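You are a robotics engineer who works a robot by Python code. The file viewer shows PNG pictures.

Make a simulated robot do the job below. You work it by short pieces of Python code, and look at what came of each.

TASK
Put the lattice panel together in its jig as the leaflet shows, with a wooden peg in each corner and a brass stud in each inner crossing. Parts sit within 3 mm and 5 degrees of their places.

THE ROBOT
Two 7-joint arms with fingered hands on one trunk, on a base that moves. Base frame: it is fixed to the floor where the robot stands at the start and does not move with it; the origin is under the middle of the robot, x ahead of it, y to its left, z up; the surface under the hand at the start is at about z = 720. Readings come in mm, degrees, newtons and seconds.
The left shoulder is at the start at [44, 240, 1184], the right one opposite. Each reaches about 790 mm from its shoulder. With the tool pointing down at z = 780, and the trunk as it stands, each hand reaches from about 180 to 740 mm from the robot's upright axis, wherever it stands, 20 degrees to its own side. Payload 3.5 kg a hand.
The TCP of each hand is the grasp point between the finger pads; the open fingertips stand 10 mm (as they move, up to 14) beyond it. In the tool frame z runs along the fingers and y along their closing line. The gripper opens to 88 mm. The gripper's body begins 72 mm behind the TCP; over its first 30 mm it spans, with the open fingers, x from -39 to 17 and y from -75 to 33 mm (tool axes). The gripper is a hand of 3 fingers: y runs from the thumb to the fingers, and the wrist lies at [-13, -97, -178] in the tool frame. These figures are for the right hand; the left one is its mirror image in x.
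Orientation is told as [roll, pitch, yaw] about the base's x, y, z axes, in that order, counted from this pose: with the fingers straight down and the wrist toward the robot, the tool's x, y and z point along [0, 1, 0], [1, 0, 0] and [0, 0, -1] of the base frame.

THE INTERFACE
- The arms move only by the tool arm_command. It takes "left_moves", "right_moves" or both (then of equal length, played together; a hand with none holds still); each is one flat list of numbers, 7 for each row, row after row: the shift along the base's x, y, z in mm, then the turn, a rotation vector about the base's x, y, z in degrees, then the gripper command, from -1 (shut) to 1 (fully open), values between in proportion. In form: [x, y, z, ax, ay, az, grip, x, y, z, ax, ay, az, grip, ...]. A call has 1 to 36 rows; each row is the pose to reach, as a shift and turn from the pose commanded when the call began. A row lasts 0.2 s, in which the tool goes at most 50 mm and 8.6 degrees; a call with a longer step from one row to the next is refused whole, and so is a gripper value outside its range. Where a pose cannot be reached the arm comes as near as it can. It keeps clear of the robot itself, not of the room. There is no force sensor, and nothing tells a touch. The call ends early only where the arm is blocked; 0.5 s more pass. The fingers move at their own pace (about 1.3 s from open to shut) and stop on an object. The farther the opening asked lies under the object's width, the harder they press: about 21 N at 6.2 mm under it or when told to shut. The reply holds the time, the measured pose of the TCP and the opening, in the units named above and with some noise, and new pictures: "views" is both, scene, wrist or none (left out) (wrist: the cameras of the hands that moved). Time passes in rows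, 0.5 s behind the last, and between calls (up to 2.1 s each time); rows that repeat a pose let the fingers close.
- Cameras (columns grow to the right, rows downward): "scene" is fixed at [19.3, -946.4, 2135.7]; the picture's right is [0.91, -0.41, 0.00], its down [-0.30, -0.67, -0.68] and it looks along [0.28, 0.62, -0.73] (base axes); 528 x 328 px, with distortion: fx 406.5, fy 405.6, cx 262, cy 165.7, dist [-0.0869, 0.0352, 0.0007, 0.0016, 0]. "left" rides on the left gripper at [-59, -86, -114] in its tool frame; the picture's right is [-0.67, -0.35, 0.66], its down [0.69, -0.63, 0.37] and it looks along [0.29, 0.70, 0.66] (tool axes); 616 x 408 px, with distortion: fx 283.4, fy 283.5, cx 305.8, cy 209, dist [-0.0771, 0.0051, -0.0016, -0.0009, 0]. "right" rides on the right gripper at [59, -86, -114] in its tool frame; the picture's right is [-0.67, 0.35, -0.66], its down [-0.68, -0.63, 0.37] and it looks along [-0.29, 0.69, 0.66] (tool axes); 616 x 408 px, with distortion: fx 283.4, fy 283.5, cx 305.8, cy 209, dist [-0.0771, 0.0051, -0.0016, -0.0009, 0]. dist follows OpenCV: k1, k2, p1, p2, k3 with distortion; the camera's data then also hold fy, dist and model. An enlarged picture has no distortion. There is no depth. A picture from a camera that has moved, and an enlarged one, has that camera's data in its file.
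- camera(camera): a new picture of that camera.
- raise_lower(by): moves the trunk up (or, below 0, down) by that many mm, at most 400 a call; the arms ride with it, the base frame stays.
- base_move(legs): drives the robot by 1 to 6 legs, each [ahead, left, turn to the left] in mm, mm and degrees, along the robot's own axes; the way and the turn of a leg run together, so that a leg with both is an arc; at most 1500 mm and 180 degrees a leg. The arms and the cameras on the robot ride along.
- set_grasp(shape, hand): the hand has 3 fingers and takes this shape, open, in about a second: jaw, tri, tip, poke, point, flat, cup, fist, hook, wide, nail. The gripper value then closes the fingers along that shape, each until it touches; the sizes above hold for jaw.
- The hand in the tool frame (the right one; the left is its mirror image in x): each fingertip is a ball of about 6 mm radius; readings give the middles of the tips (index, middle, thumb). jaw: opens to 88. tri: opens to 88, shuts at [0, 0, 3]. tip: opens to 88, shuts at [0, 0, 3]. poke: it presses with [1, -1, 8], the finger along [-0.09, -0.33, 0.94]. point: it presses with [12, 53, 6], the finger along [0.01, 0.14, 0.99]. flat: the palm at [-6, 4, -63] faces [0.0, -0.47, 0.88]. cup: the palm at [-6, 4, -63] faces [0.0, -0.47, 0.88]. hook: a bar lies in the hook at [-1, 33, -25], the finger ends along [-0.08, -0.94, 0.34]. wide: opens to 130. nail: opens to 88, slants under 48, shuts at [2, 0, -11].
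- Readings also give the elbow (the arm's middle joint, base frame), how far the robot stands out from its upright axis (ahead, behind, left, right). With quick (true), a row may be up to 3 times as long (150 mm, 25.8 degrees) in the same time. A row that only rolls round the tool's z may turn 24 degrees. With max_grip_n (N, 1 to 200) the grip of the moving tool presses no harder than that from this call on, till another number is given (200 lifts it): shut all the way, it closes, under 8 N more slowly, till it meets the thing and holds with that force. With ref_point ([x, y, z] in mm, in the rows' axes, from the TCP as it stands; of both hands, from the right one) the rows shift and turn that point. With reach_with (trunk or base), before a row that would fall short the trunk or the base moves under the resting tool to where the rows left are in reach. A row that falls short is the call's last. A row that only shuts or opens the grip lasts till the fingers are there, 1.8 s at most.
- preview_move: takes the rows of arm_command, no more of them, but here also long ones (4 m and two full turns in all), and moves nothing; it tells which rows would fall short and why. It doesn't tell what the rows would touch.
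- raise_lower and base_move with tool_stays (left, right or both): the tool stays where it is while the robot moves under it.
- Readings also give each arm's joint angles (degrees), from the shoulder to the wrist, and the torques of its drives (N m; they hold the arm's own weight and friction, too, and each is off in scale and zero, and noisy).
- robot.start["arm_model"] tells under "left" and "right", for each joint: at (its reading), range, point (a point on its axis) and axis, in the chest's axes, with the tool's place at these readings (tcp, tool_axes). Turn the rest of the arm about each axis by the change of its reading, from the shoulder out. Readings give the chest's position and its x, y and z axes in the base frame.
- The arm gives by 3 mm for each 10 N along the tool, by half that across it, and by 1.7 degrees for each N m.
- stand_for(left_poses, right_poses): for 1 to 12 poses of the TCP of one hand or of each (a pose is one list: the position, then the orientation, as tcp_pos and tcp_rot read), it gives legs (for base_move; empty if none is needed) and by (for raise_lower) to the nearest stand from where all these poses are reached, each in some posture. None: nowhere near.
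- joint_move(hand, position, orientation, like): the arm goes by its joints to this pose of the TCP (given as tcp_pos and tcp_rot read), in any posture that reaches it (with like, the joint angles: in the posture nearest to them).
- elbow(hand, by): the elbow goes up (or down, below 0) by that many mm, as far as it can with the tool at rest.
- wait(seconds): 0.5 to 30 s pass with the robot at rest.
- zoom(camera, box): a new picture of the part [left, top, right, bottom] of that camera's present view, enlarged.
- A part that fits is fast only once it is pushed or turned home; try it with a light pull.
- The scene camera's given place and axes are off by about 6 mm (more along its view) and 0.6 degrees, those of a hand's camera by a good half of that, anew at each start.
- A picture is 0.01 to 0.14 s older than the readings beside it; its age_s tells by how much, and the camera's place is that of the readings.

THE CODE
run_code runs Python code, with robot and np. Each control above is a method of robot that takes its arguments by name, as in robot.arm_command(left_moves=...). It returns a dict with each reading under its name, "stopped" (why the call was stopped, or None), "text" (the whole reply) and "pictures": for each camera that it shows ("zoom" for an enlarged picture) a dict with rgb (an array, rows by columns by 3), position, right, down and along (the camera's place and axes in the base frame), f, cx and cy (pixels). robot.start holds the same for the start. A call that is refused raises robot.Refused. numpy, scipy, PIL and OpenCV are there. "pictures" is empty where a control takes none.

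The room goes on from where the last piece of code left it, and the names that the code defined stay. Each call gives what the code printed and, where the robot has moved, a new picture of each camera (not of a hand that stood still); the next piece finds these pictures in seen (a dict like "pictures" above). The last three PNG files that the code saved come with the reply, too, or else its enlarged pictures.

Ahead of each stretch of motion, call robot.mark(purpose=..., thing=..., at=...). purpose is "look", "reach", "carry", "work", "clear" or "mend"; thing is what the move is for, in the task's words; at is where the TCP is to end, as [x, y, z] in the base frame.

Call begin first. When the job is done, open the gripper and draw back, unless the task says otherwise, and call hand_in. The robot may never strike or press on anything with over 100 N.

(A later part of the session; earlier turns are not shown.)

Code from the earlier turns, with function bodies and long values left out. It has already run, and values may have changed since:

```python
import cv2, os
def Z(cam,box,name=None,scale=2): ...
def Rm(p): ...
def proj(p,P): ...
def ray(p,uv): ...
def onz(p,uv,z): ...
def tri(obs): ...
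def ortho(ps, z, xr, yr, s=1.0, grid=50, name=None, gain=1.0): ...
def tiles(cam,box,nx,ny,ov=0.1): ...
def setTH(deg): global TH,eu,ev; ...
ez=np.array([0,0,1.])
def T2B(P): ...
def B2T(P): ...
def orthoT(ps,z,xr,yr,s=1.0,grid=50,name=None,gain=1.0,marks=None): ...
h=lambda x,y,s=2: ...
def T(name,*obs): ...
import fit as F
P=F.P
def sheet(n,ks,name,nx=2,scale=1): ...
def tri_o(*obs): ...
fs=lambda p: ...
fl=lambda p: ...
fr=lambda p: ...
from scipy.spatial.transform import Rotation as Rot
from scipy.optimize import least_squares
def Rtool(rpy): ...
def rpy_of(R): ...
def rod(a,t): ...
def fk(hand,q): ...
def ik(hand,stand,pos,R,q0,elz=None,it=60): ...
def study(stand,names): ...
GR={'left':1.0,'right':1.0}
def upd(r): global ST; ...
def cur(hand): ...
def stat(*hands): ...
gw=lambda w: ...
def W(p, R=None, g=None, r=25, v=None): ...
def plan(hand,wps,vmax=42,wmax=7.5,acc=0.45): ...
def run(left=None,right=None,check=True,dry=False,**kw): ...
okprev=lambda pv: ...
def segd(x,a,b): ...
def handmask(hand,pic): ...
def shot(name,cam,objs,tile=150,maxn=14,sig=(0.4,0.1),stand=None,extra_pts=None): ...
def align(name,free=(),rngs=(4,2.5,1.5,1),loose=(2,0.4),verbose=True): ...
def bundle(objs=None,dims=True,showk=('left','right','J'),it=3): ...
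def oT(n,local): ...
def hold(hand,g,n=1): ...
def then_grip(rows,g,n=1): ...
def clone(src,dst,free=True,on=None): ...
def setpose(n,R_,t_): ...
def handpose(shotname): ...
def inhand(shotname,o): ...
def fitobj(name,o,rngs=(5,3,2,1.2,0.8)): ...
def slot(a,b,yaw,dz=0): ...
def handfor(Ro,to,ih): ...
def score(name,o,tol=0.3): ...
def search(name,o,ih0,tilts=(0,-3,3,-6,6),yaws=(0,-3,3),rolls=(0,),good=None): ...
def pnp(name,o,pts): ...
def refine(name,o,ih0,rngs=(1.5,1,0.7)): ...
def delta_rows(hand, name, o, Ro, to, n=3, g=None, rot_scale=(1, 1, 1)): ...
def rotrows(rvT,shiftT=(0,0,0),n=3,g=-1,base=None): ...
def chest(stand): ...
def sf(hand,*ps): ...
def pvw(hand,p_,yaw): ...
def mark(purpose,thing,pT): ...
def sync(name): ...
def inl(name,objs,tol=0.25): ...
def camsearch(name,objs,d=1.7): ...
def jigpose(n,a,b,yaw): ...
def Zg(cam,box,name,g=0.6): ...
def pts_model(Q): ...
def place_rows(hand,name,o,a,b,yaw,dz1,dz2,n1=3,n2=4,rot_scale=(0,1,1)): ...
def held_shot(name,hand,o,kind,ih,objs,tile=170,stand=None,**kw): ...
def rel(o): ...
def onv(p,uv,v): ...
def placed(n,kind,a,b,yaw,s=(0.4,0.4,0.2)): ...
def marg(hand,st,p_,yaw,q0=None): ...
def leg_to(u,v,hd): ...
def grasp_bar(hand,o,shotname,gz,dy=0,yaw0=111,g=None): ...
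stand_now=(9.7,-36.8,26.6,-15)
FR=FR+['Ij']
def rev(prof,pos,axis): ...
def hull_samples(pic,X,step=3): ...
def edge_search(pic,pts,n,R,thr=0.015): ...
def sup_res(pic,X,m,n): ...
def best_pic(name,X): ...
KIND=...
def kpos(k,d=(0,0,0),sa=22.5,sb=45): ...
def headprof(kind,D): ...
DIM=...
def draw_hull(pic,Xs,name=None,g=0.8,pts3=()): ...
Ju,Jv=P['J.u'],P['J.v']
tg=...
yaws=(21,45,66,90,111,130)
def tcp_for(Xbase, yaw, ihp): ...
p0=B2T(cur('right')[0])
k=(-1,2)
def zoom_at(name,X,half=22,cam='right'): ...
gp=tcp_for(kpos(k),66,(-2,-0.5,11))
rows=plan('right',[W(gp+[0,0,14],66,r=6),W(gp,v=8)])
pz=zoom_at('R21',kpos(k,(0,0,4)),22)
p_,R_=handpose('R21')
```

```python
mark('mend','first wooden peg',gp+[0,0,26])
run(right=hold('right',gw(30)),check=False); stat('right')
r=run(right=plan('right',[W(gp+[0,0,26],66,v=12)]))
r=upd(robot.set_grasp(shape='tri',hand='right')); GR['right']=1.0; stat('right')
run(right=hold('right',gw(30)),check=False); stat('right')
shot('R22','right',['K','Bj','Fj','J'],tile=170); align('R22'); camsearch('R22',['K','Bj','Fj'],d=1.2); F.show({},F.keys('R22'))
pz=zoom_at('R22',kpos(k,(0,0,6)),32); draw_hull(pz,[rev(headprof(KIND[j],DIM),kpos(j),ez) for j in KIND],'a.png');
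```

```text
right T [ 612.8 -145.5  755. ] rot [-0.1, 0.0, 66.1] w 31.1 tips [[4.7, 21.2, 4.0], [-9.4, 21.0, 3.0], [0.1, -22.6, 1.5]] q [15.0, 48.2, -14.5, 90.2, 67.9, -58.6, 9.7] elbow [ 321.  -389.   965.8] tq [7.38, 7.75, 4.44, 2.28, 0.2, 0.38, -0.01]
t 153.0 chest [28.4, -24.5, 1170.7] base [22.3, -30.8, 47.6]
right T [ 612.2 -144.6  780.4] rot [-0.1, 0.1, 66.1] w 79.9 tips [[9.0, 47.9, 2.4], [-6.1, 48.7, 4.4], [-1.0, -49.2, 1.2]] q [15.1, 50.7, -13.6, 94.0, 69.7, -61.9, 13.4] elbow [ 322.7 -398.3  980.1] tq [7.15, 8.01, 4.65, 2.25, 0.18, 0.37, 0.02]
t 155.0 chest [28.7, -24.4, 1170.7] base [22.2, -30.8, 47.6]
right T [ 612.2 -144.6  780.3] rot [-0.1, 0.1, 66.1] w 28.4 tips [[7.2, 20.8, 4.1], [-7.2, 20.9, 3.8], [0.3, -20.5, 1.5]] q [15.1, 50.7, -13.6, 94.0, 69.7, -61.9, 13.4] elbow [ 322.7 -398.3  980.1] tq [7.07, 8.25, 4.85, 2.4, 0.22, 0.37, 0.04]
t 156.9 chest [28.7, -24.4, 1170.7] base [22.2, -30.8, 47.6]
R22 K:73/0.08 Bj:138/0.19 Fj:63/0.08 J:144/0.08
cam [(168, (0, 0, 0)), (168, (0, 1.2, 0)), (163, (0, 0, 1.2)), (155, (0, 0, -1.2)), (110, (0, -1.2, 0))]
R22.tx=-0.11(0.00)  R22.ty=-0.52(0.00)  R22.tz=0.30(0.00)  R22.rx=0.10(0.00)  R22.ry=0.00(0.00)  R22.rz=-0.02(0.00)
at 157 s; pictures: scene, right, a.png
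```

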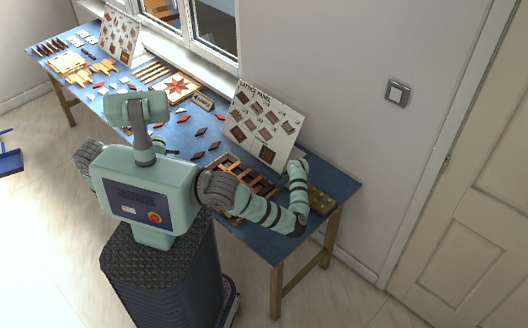

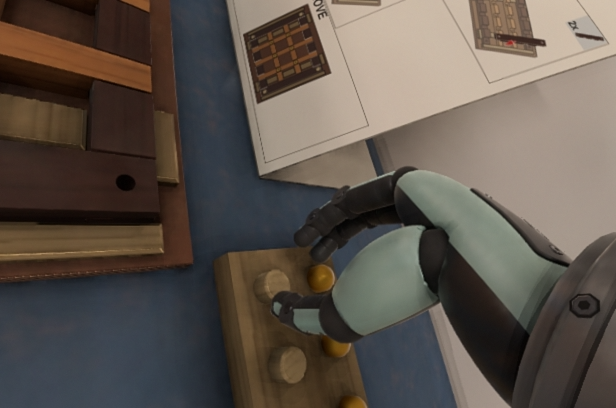

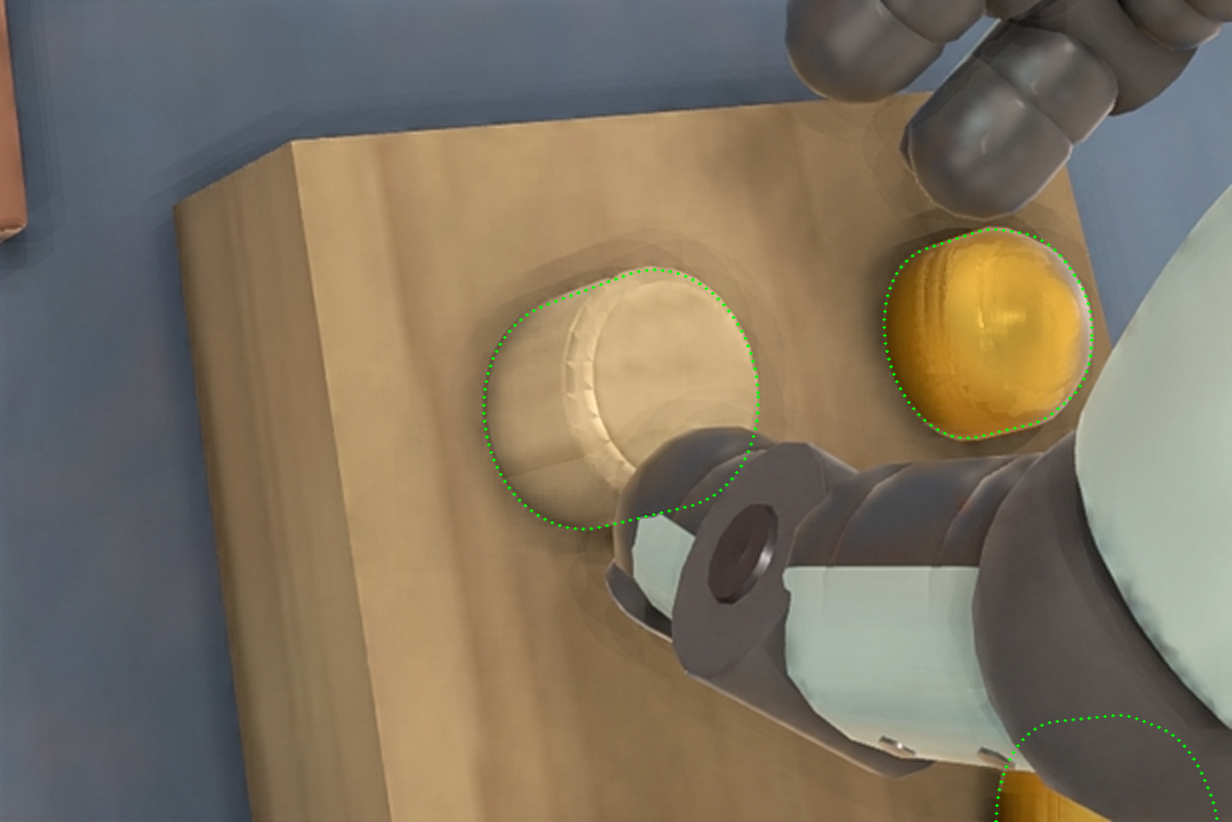

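```python
sync('R22'); gp=tcp_for(kpos(k),66,(0,0.5,10.3)); print(gp,B2T(cur('right')[0])); mark('reach','first wooden peg',gp)
rows=plan('right',[W(gp+[0,0,13],66,r=6),W(gp,v=8)])
r=run(right=then_grip(rows,-1),max_grip_n=8); stat('right')
shot('R23','right',['K','Bj','Fj'],tile=170); align('R23'); camsearch('R23',['K','Bj','Fj'],d=1.2); F.show({},F.keys('R23'))
pz=zoom_at('R23',kpos(k,(0,0,4)),22); draw_hull(pz,[rev(headprof(KIND[k],DIM),kpos(k),ez)],'a.png')
p_,R_=handpose('R23'); print('base in hand',R_.T@(kpos(k)-p_))
```

```text
[ 613.2 -148.   753.4] [ 612.4 -143.8  780.3]
right T [ 613.4 -148.2  752.3] rot [-0.1, 0.1, 66.1] w 15.0 tips [[7.6, 13.1, 2.9], [-6.5, 12.9, 2.3], [-0.6, -13.1, 1.8]] q [14.7, 48.6, -14.6, 89.7, 68.4, -57.8, 8.7] elbow [ 321.7 -390.8  970.2] tq [6.67, 7.77, 4.71, 2.53, 0.15, 0.4, 0.02]
t 159.3 chest [28.7, -24.4, 1170.6] base [22.2, -30.8, 47.6]
R23 K:59/0.03 Bj:92/0.19 Fj:66/0.08
cam [(132, (0, 0, 0)), (130, (0, 0, -1.2)), (125, (0, 0, 1.2)), (92, (0, -1.2, 0)), (88, (0, 1.2, 0))]
R23.tx=-0.70(0.00)  R23.ty=0.57(0.00)  R23.tz=-0.15(0.00)  R23.rx=-0.07(0.00)  R23.ry=-0.02(0.00)  R23.rz=0.04(0.00)
base in hand [0.2 1.4 8.5]
at 159 s; pictures: scene, right, a.png
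```

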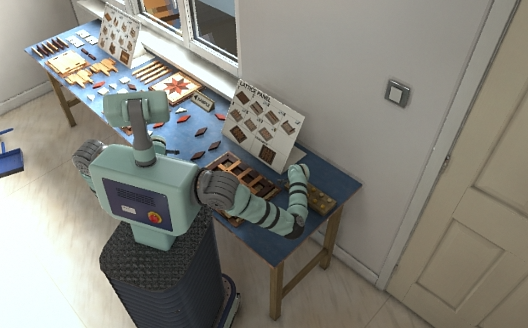

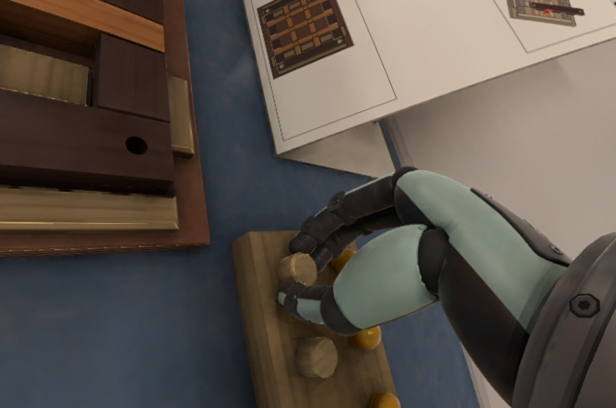

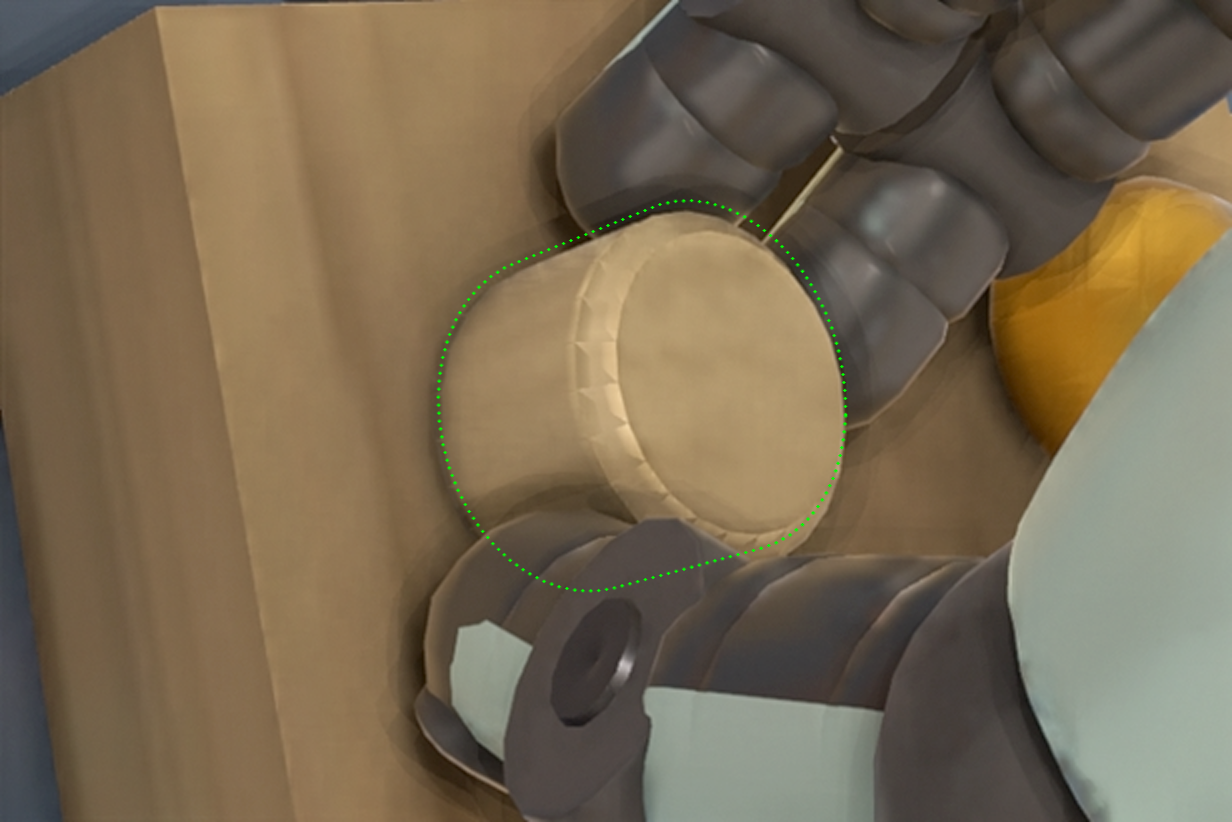

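```python
def hole(bar,x):
    R_,t_=F.opose(P,bar); return R_@np.array([x,0,20.])+t_
ihp=R_.T@(kpos(k)-p_); Hx=hole('Fj',105); print(B2T(Hx))
mark('carry','first wooden peg',tcp_for(Hx,66,ihp)); sync('R23'); p0=B2T(cur('right')[0]); pt=tcp_for(Hx+[0,0,27],66,ihp)
rows=plan('right',[W(p0+[0,0,24],r=0,v=9),W(p0+[0,0,50],r=20,v=18),W(pt+[0,0,13],r=12),W(pt,v=12)])
r=run(right=rows); stat('right')
shot('R24','right',['J']+FR,tile=170); align('R24'); camsearch('R24',FR,d=1.2); F.show({},F.keys('R24'))
p_,R_=handpose('R24'); Xb=p_+R_@ihp
pz=zoom_at('R24',Xb+[0,0,-10],26); draw_hull(pz,[rev(headprof('peg',DIM),Xb,ez),rev([(4,0),(4,-18)],Xb,ez),rev([(4.3,0)],Hx,ez)],'a.png',g=0.7); sheet('R24',range(4),'b.png')
```

```text
[536.4 -87.6 753.2]
right T [536.  -88.7 788.8] rot [0.4, 0.1, 65.9] w 13.8 tips [[7.5, 13.6, 2.8], [-7.4, 12.8, 2.7], [0.4, -12.1, 1.1]] q [10.9, 46.7, -17.2, 111.5, 57.4, -70.7, 33.2] elbow [ 300.  -396.8  957.3] tq [5.7, 5.74, 4.39, 2.91, 0.14, 0.39, -0.02]
t 161.7 chest [28.6, -24.3, 1170.4] base [22.2, -30.8, 47.6]
R24 J:297/0.11 Bj:201/0.15 Cj:29/0.12 Dj:143/0.09 Ej:17/0.11 Fj:93/0.07 Gj:91/0.07 Hj:119/0.12 Ij:100/0.19
cam [(465, (0, 0, 0)), (465, (0, 0, 1.2)), (463, (0, -1.2, 0)), (451, (0, 0, -1.2)), (403, (0, 1.2, 0))]
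R24.tx=0.54(0.00)  R24.ty=-0.35(0.00)  R24.tz=-0.19(0.00)  R24.rx=0.07(0.00)  R24.ry=-0.16(0.00)  R24.rz=0.13(0.00)
at 162 s; pictures: scene, right, a.png, b.png
```

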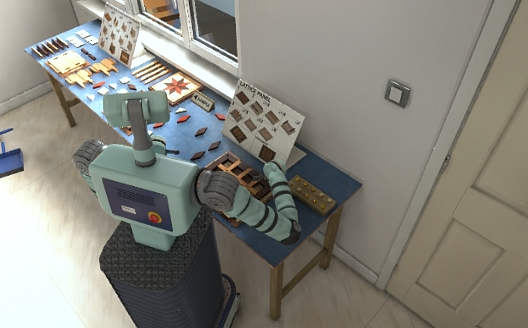

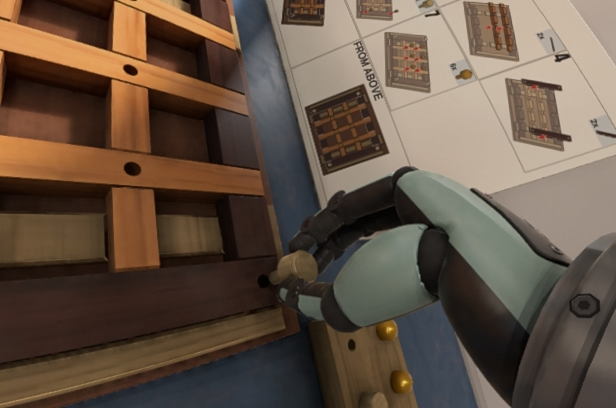

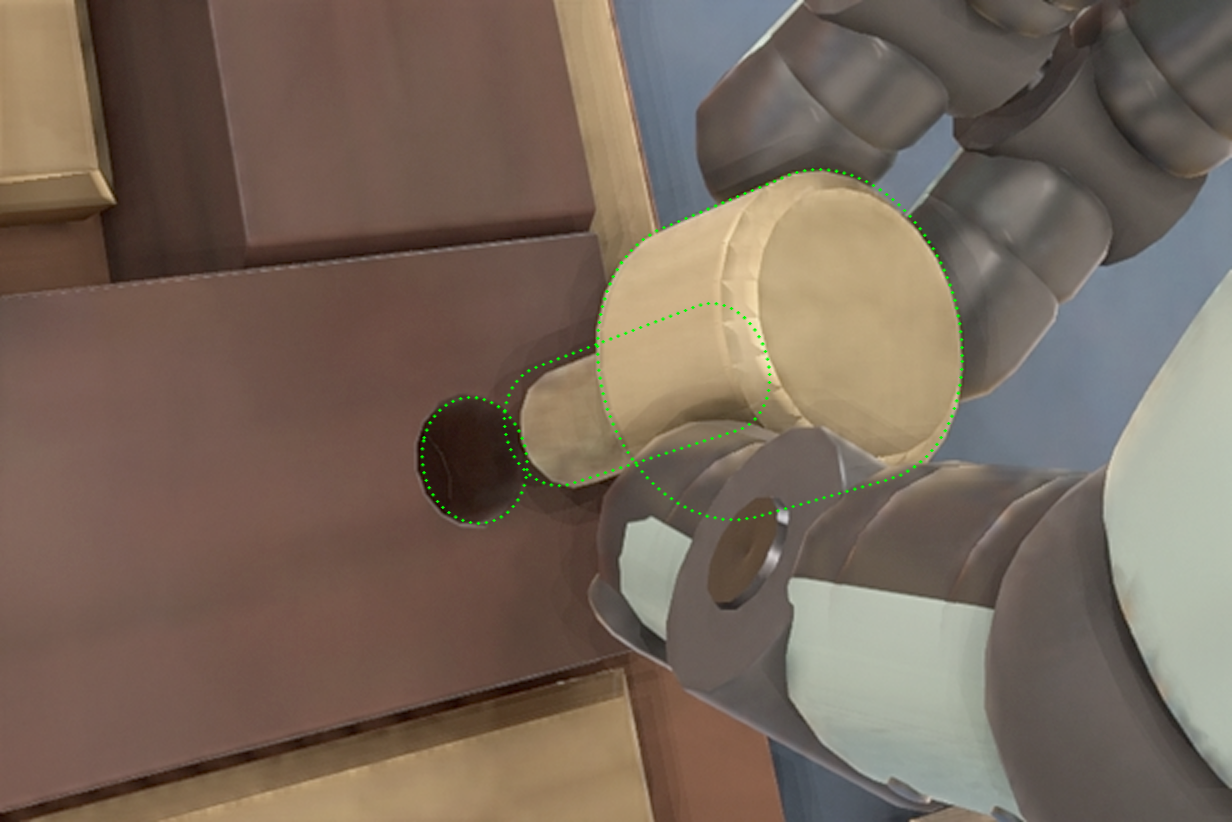

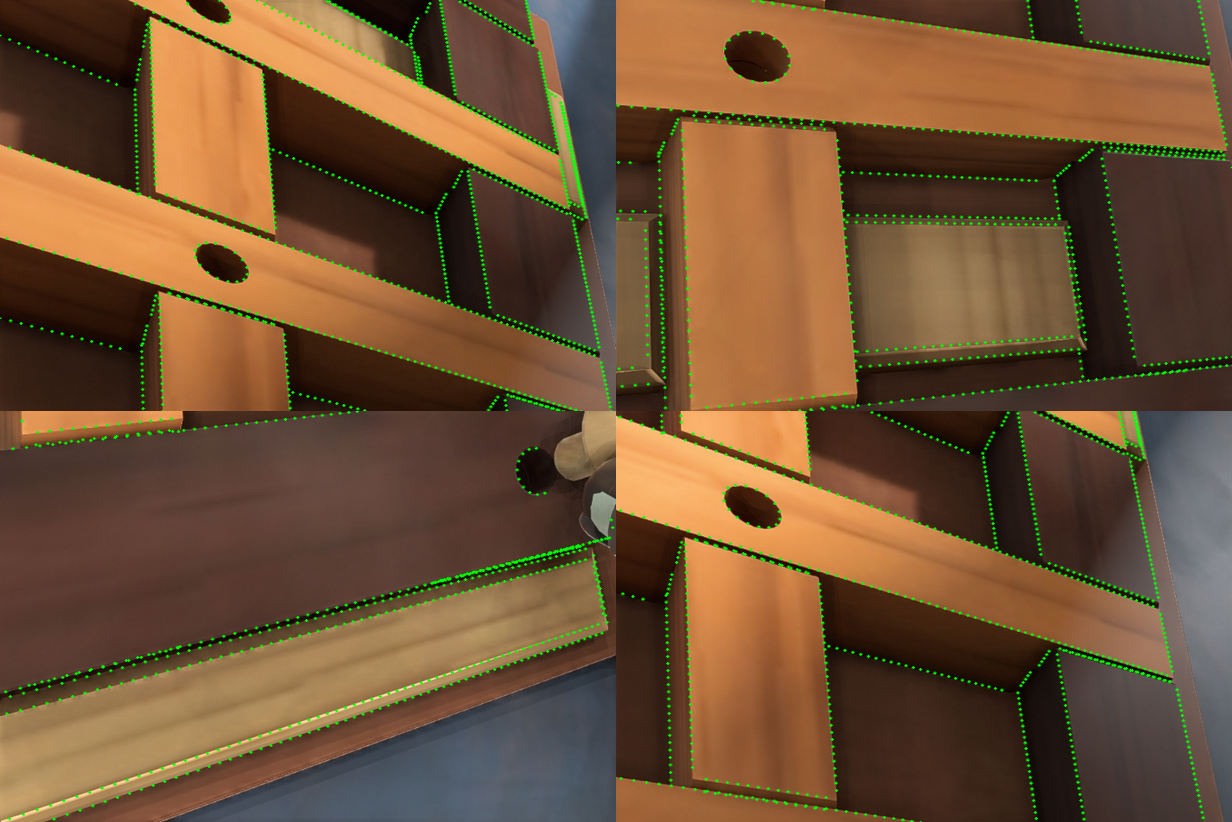

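```python
_tp=np.array([(590,500),(630,437),(700,408),(775,425),(832,412),(895,448),(1100,455),(1232,300),(1232,822),(575,822),(575,600)],float)
THUMB=(((_tp+0.5)/2-0.5)-[pz['cx'],pz['cy']])/pz['f']
def not_thumb(pic,pts):
    poly=(THUMB*pic['f']+[pic['cx'],pic['cy']]).astype(np.float32)
    return np.array([cv2.pointPolygonTest(poly,(float(a),float(b)),False)<0 for a,b in pts])
def outside(pic,X,pts,mg=3):
    hl=cv2.convexHull(proj(pic,X).astype(np.float32)); return np.array([cv2.pointPolygonTest(hl,(float(a),float(b)),True)<-mg for a,b in pts])
DIM.update(rs=3.95,Ls=16.5)
def axis_of(tx,ty): return Rot.from_rotvec([tx,ty,0],degrees=True).apply(ez)
def pegparts(kind,D,X0,ax): return rev(headprof(kind,D),X0,ax),rev([(D['rs'],0),(D['rs'],-D['Ls'])],X0,ax)
def fit_peg(pic,kind,X0,sig=(0.8,0.8,0.6),tilt0=(0,0),tsig=4,dims=(),shaft=True,rngs=(2.0,1.2,0.7,0.5),name=None,extra=()):
    x=np.r_[X0,tilt0,[DIM[d] for d in dims]]; x0=x.copy(); ppm=pic['f']/np.linalg.norm(X0-pic['position'])
    def parts(x):
        D=dict(DIM); D.update(zip(dims,x[5:])); return pegparts(kind,D,x[:3],axis_of(*x[3:5]))
    for R_mm in rngs:
        Hd,Sh=parts(x); obs=[]
        pts,nn=hull_samples(pic,Hd); m,ok=edge_search(pic,pts,nn,max(2,R_mm*ppm)); ok&=not_thumb(pic,pts); obs.append((0,m[ok],nn[ok]))
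        if shaft:
            pts,nn=hull_samples(pic,Sh,2); m,ok=edge_search(pic,pts,nn,max(2,R_mm*ppm)); ok&=not_thumb(pic,pts)&outside(pic,Hd,pts); obs.append((1,m[ok],nn[ok]))
        def f(x):
            pp=parts(x); return np.concatenate([sup_res(pic,pp[i],m,nn)/ppm/0.25 for i,m,nn in obs if len(m)])
        def g(x):
            r=f(x); r=np.sign(r)*np.sqrt(2*0.25*np.log1p(r*r/(2*0.25)))
            return np.r_[r,(x[:3]-x0[:3])/sig,(x[3:5]-x0[3:5])/tsig,(x[5:]-x0[5:])/1.5]
        s=least_squares(g,x,max_nfev=15); x=s.x
    sd=np.sqrt(np.diag(np.linalg.inv(s.jac.T@s.jac)))
    print('peg fit: shift',B2T(x[:3]-X0).round(2).tolist(),'tilt',x[3:5].round(1).tolist(),'dims',x[5:].round(2).tolist(),'sd',sd.round(2).tolist(),'n',[len(o[1]) for o in obs],'med %.3f'%np.median(np.abs(f(x))*0.25))
    if name: draw_hull(pic,list(parts(x)[:1+shaft])+list(extra),name,g=0.7)
    return x[:3],axis_of(*x[3:5]),x
def fit_hole(pic,Hx,occ=()):
    x=Hx[:2].copy(); ppm=pic['f']/np.linalg.norm(Hx-pic['position']); ring=lambda x:rev([(4.33,0)],np.r_[x,Hx[2]],ez)
    for R_mm in (1.2,0.7,0.5):
        pts,nn=hull_samples(pic,ring(x),2); m,ok=edge_search(pic,pts,nn,max(2,R_mm*ppm)); ok&=not_thumb(pic,pts)
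        for X in occ: ok&=outside(pic,X,pts)
        if ok.sum()<8: print('hole not seen'); return Hx
        x=least_squares(lambda x:np.r_[sup_res(pic,ring(x),m[ok],nn[ok])/ppm,(x-Hx[:2])*0.2],x,loss='soft_l1',f_scale=0.1).x
    print('hole shift',B2T(np.r_[x-Hx[:2],0]).round(2).tolist(),int(ok.sum())); return np.r_[x,Hx[2]]
X1,ax1,xx=fit_peg(pz,'peg',Xb,dims=('rs','Ls'))
DIM['rs'],DIM['Ls']=xx[5:]
H1=fit_hole(pz,Hx,pegparts('peg',DIM,X1,ax1))
draw_hull(pz,list(pegparts('peg',DIM,X1,ax1))+[rev([(4.33,0)],H1,ez)],'a.png',g=0.7)
print('tip - hole',B2T(X1-18*ax1-H1),'base - hole',B2T(X1-H1))
Zg('right',[440,40,500,100],'b.png',1.0);
```

```text
peg fit: shift [-0.6, -0.34, 0.42] tilt [-1.1, 0.4] dims [3.86, 15.86] sd [0.26, 0.17, 0.26, 0.67, 1.24, 0.06, 0.62] n [129, 57] med 0.024
hole shift [-0.36, 0.12, 0.0] 83
tip - hole [-0.2 -0.2  9.8] base - hole [ 0.1  0.  27.8]
at 162 s; pictures: a.png, b.png
```

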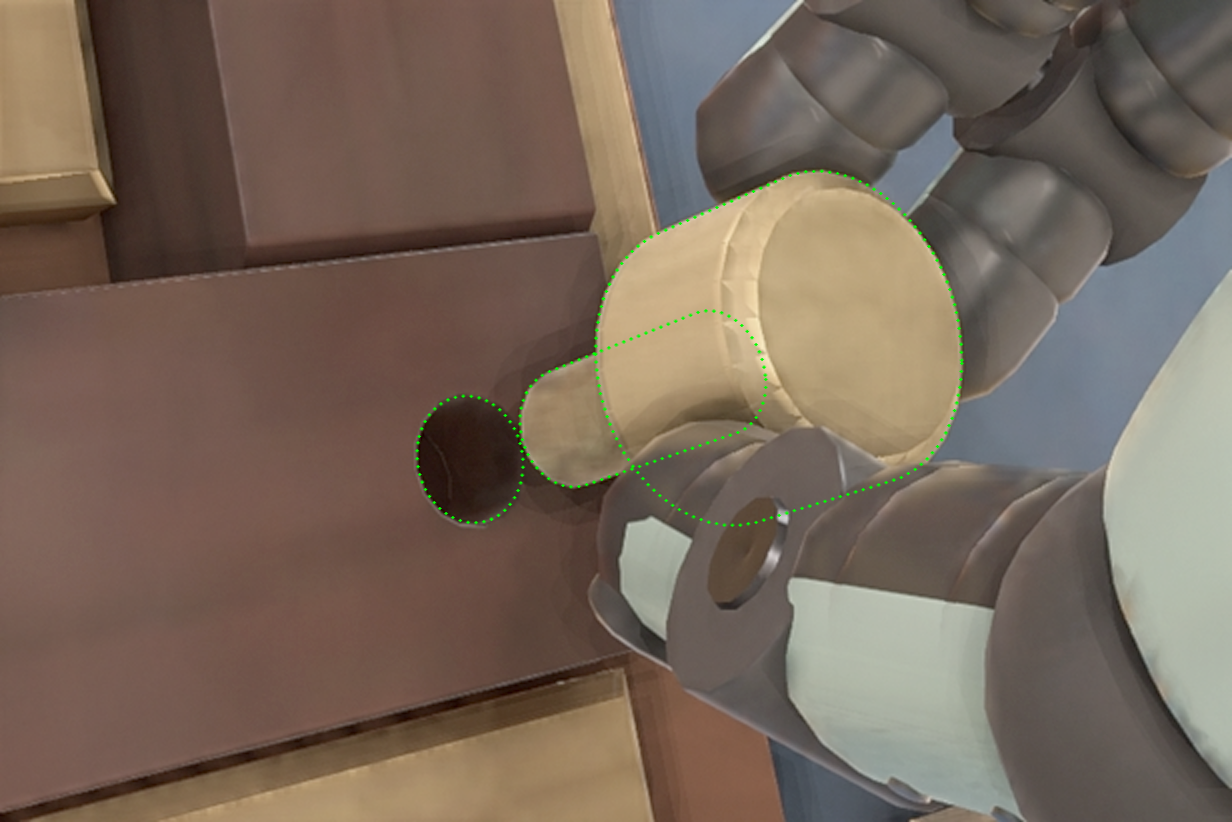

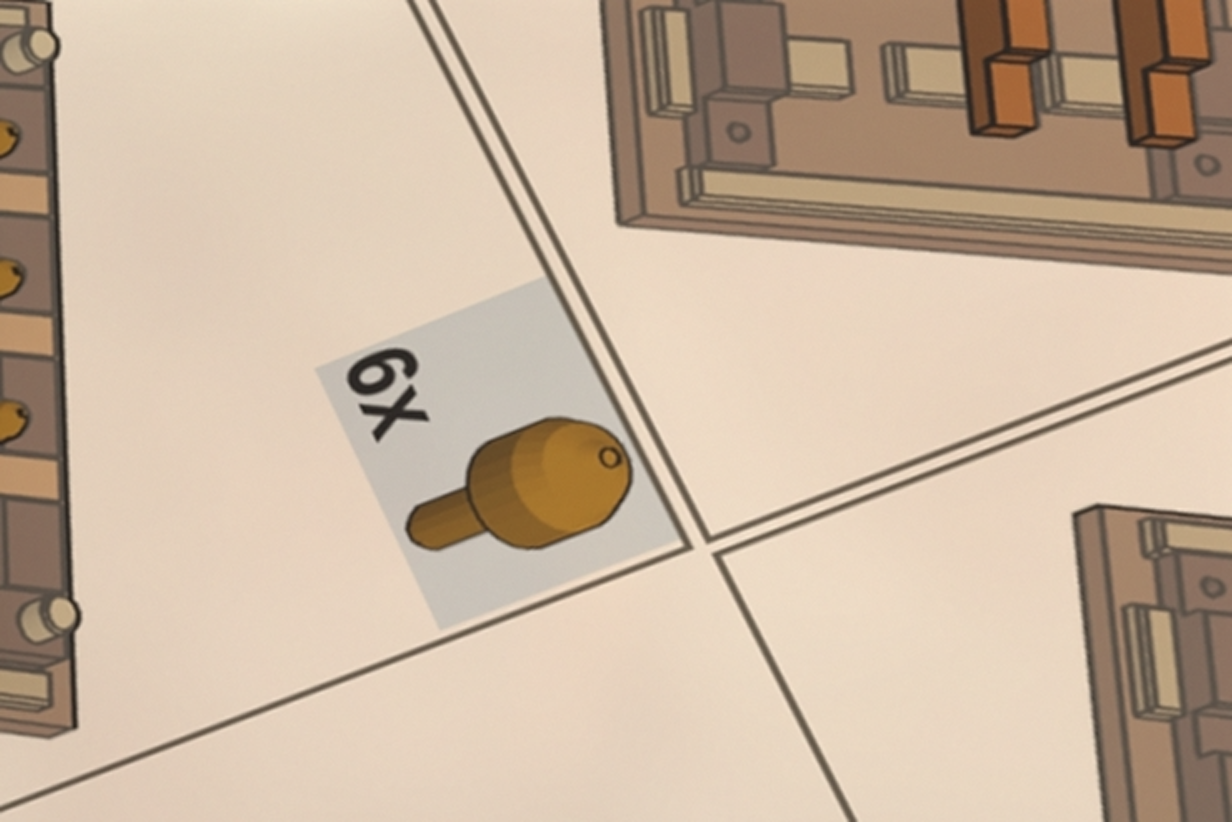

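```python
p_,R_=handpose('R24'); ihp=R_.T@(X1-p_); ihax=R_.T@ax1
d=H1-(X1-17*ax1); d[2]=0
def down_rows(dxy,zs,g=-1,nxy=2): 
    return np.array([np.r_[dxy[:2]*min(1,(i+1)/nxy),z,0,0,0,g] for i,z in enumerate(zs)])
r=run(right=down_rows(d,[-2.5,-6.5,-10,-13,-15.5])); stat('right')
def peg_shot(name,kind,Hx,objs,shaft=True,sig=(1.2,1.2,1.2),half=24,img='a.png'):
    shot(name,'right',objs,tile=190,maxn=8); align(name,verbose=False); camsearch(name,[o for o in objs if o!='J'],d=1.2)
    p_,R_=handpose(name); Xb=p_+R_@ihp; ax=R_@ihax; t0=np.degrees([-ax[1],ax[0]])
    pz=zoom_at(name,Xb+[0,0,-4],half); X,ax,_=fit_peg(pz,kind,Xb,sig=sig,tilt0=t0,shaft=shaft,name=img,extra=[rev([(4.33,0)],Hx,ez)])
    print('base - hole',B2T(X-Hx).round(2).tolist(),'in hand',(R_.T@(X-p_)).round(1).tolist()); return pz,X,ax
pz2,X2,ax2=peg_shot('R25','peg',H1,['J']+FR,shaft=False)
```

```text
right T [536.3 -88.3 773.2] rot [0.3, 0.0, 65.8] w 13.8 tips [[7.5, 13.6, 2.8], [-8.0, 10.5, 2.6], [0.4, -12.1, 1.1]] q [10.4, 45.5, -18.0, 109.3, 55.6, -68.2, 31.3] elbow [ 298.7 -396.1  951.7] tq [6.27, 5.72, 4.11, 2.64, 0.05, 0.34, 0.0]
t 162.9 chest [28.5, -24.3, 1170.4] base [22.2, -30.8, 47.6]
cam [(381, (0, 0, 1.2)), (379, (0, 0, 0)), (376, (0, -1.2, 0)), (370, (0, 0, -1.2)), (313, (0, 1.2, 0))]
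peg fit: shift [-0.29, -0.22, 1.14] tilt [-2.2, 1.4] dims [] sd [0.3, 0.23, 0.3, 1.03, 1.21] n [138] med 0.021
base - hole [-0.03, 0.21, 12.78] in hand [0.5, 0.4, 7.0]
at 163 s; pictures: scene, right, a.png
```

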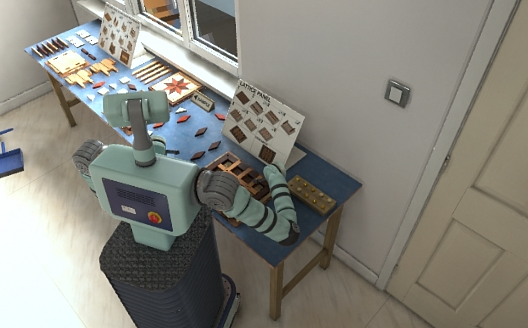

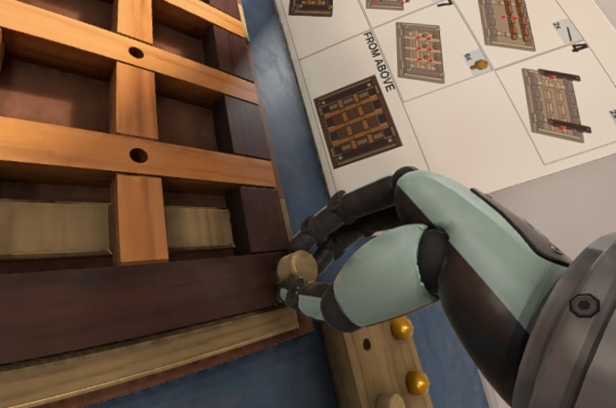

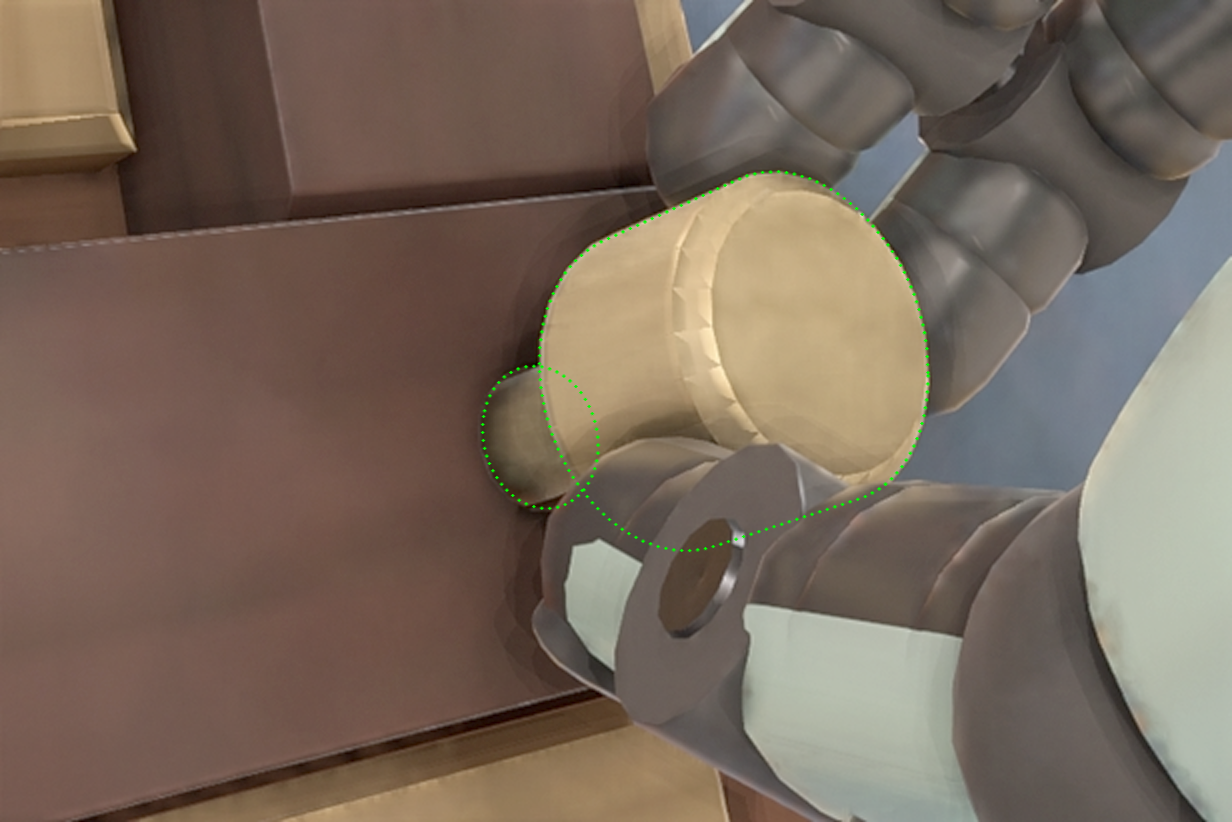

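```python
mark('work','first wooden peg',B2T(cur('right')[0])+[0,0,-13])
r=run(right=down_rows(np.zeros(3),[-3,-7,-10.5,-13,-15])); stat('right')
pz2,X2,ax2=peg_shot('R26','peg',H1,['J']+FR,shaft=False,sig=(1.5,1.5,2))
```

```text
right T [536.8 -86.9 762.6] rot [0.3, 0.0, 65.9] w 13.9 tips [[7.5, 13.6, 2.8], [-8.0, 10.5, 2.6], [0.4, -12.1, 1.1]] q [10.3, 44.4, -18.8, 107.2, 54.0, -66.0, 29.7] elbow [ 292.6 -387.9  944.2] tq [4.79, 4.68, 2.39, 1.76, 0.41, 0.04, 0.05]
t 164.1 chest [26.7, -26.5, 1171.6] base [22.2, -30.9, 47.6]
cam [(348, (0, -1.2, 0)), (347, (0, 0, 0)), (347, (0, 0, 1.2)), (322, (0, 0, -1.2)), (312, (0, 1.2, 0))]
peg fit: shift [-0.19, 1.26, -1.65] tilt [3.5, 2.5] dims [] sd [0.75, 0.52, 0.89, 1.59, 2.77] n [82] med 0.172
base - hole [3.18, 1.65, -0.46] in hand [1.4, 1.5, 9.8]
at 164 s; pictures: scene, right, a.png
```

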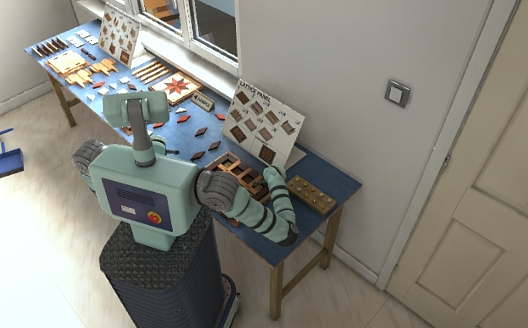

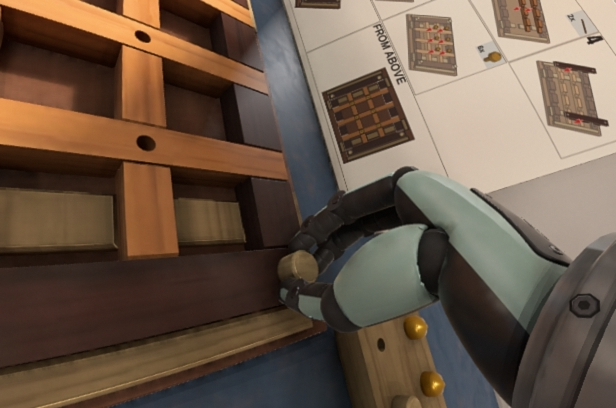

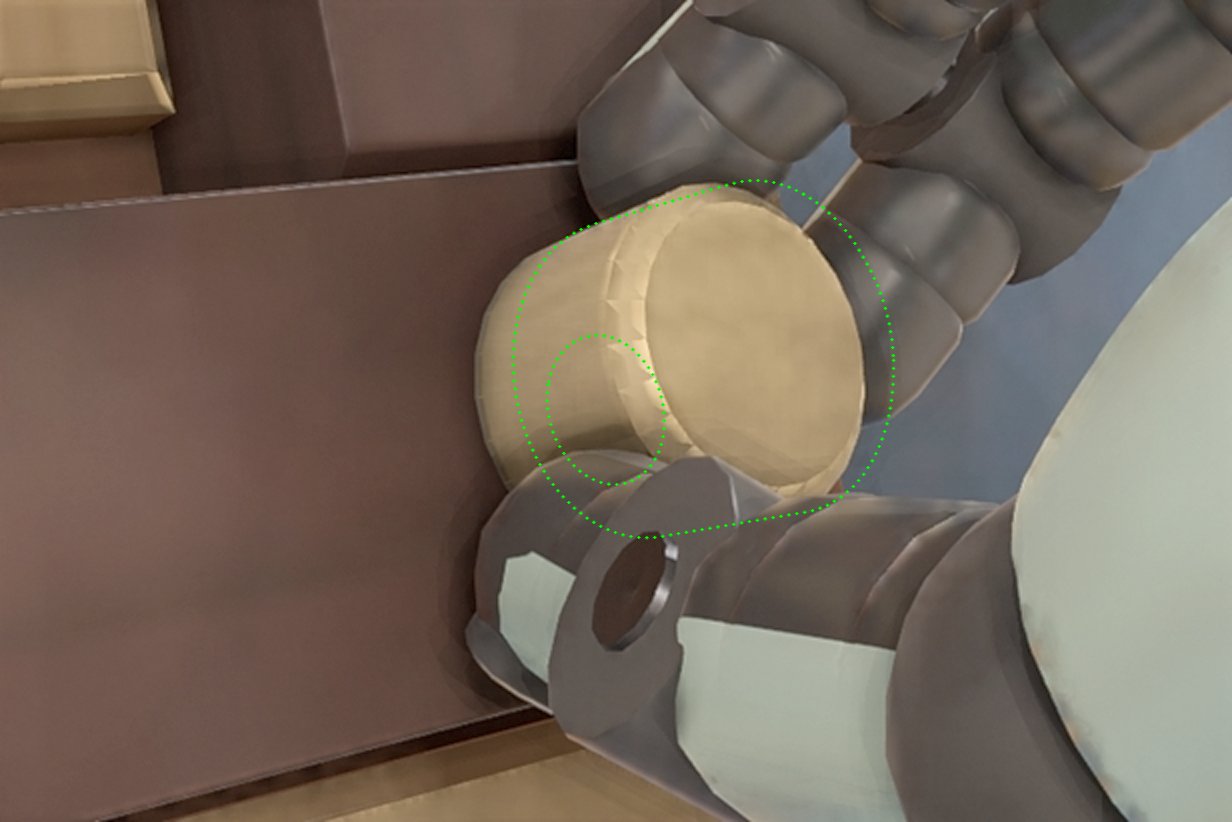

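```python
MOUNT={}
for hd in ('left','right'):
    pc=robot.start['pictures'][hd]; Rt_=Rtool(robot.start[hd+'_tcp_rot']); U,_,Vt=np.linalg.svd(Rm(pc)); Rc=U@Vt
    MOUNT[hd]=(Rc@Rt_,Rt_.T@(pc['position']-np.array(robot.start[hd+'_tcp_pos']))); print(hd,MOUNT[hd][0].round(3).tolist(),MOUNT[hd][1])
def handpose(name):
    hd=F.SH[name]['cam']; C,R_=F.campose(P,name); d=np.array([P[hd+'.'+a] for a in F.AX])
    Rn=Rot.from_rotvec(d[3:],degrees=True).as_matrix()@R_; Cn=C-d[:3]@Rn
    Rt_=Rn.T@MOUNT[hd][0]; return Cn-Rt_@MOUNT[hd][1],Rt_
for n in ('R20','R22','R23','R24','R25','R26'): print(n,B2T(handpose(n)[0]),B2T(np.array(F.SH[n]['st']['right_tcp_pos'])))
p_,R_=handpose('R23'); print('R23 base in hand',R_.T@(kpos(k)-p_))
p_,R_=handpose('R24'); ihp=R_.T@(X1-p_); print('R24',ihp)
p_,R_=handpose('R26'); X2,ax2,_=fit_peg(pz2,'peg',p_+R_@ihp,sig=(1.2,1.2,1.2),shaft=False,name='a.png',extra=[rev([(4.33,0)],H1,ez)]); print(B2T(X2-H1),R_.T@(X2-p_))
X3,_,_=fit_peg(pz2,'peg',H1+[0,0,max(0,X2[2]-H1[2])],sig=(0.25,0.25,3),tsig=1.5,shaft=False); print(B2T(X3-H1))
```

```text
left [[-0.668, -0.349, 0.657], [0.688, -0.626, 0.367], [0.283, 0.697, 0.659]] [ -59.   -87.7 -113.4]
right [[-0.671, 0.348, -0.655], [-0.685, -0.629, 0.368], [-0.284, 0.695, 0.66]] [  58.7  -85.1 -113.4]
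R20 [ 611.2 -147.7  781.8] [ 611.  -147.5  780.5]
R22 [ 612.6 -145.7  780.3] [ 612.2 -144.6  780.3]
R23 [ 613.6 -150.4  753.3] [ 613.4 -148.2  752.3]
R24 [536.7 -90.2 790. ] [536.  -88.7 788.8]
R25 [537.  -89.9 774.7] [536.3 -88.3 773.2]
R26 [536.5 -89.5 762.1] [536.8 -86.9 762.6]
R23 base in hand [ 1.9  2.  10.2]
R24 [2.4 1.5 9. ]
peg fit: shift [-0.21, -0.23, 0.41] tilt [-1.5, 1.1] dims [] sd [0.3, 0.22, 0.3, 0.97, 1.2] n [136] med 0.026
[-0.4  0.5  0.3] [2.4 1.2 8.6]
peg fit: shift [-0.17, 0.65, -0.07] tilt [-0.7, 0.2] dims [] sd [0.17, 0.12, 0.2, 0.63, 0.87] n [136] med 0.032
[-0.2  0.7  0.2]
at 164 s; pictures: a.png
```

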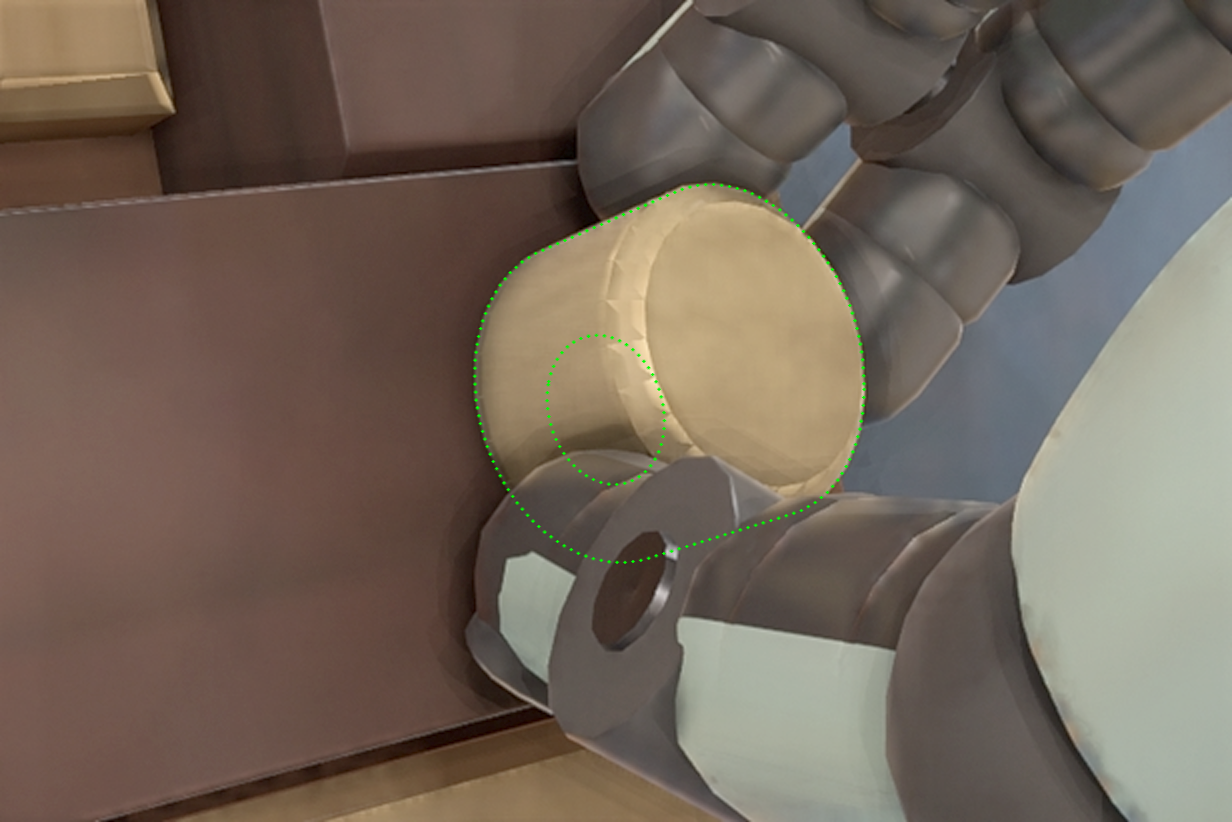

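```python
mark('work','first wooden peg',B2T(cur('right')[0])+[0,0,3])
r=run(right=down_rows(np.zeros(3),[2,4,5.3])); stat('right')
pz2,X2,ax2=peg_shot('R27','peg',H1,['J']+FR,shaft=False,sig=(1.2,1.2,2))
sheet('R27',range(4),'b.png')
```

```text
right T [537.  -87.6 764.1] rot [0.3, 0.1, 65.9] w 14.7 tips [[7.5, 13.6, 2.8], [-8.0, 10.5, 2.6], [0.4, -12.1, 1.1]] q [10.3, 44.7, -18.7, 107.9, 54.3, -66.7, 30.3] elbow [ 294.4 -387.3  947.8] tq [6.51, 6.42, 4.1, 3.03, 0.2, 0.47, 0.08]
t 165.0 chest [28.5, -25.3, 1171.6] base [22.2, -30.8, 47.6]
cam [(370, (0, 0, 0)), (369, (0, 0, 1.2)), (361, (0, -1.2, 0)), (357, (0, 0, -1.2)), (325, (0, 1.2, 0))]
peg fit: shift [-0.33, -0.33, 0.48] tilt [-1.7, 0.8] dims [] sd [0.38, 0.27, 0.36, 1.04, 1.47] n [134] med 0.030
base - hole [-0.64, 0.66, 2.95] in hand [2.4, 1.1, 8.5]
at 165 s; pictures: scene, right, a.png, b.png
```

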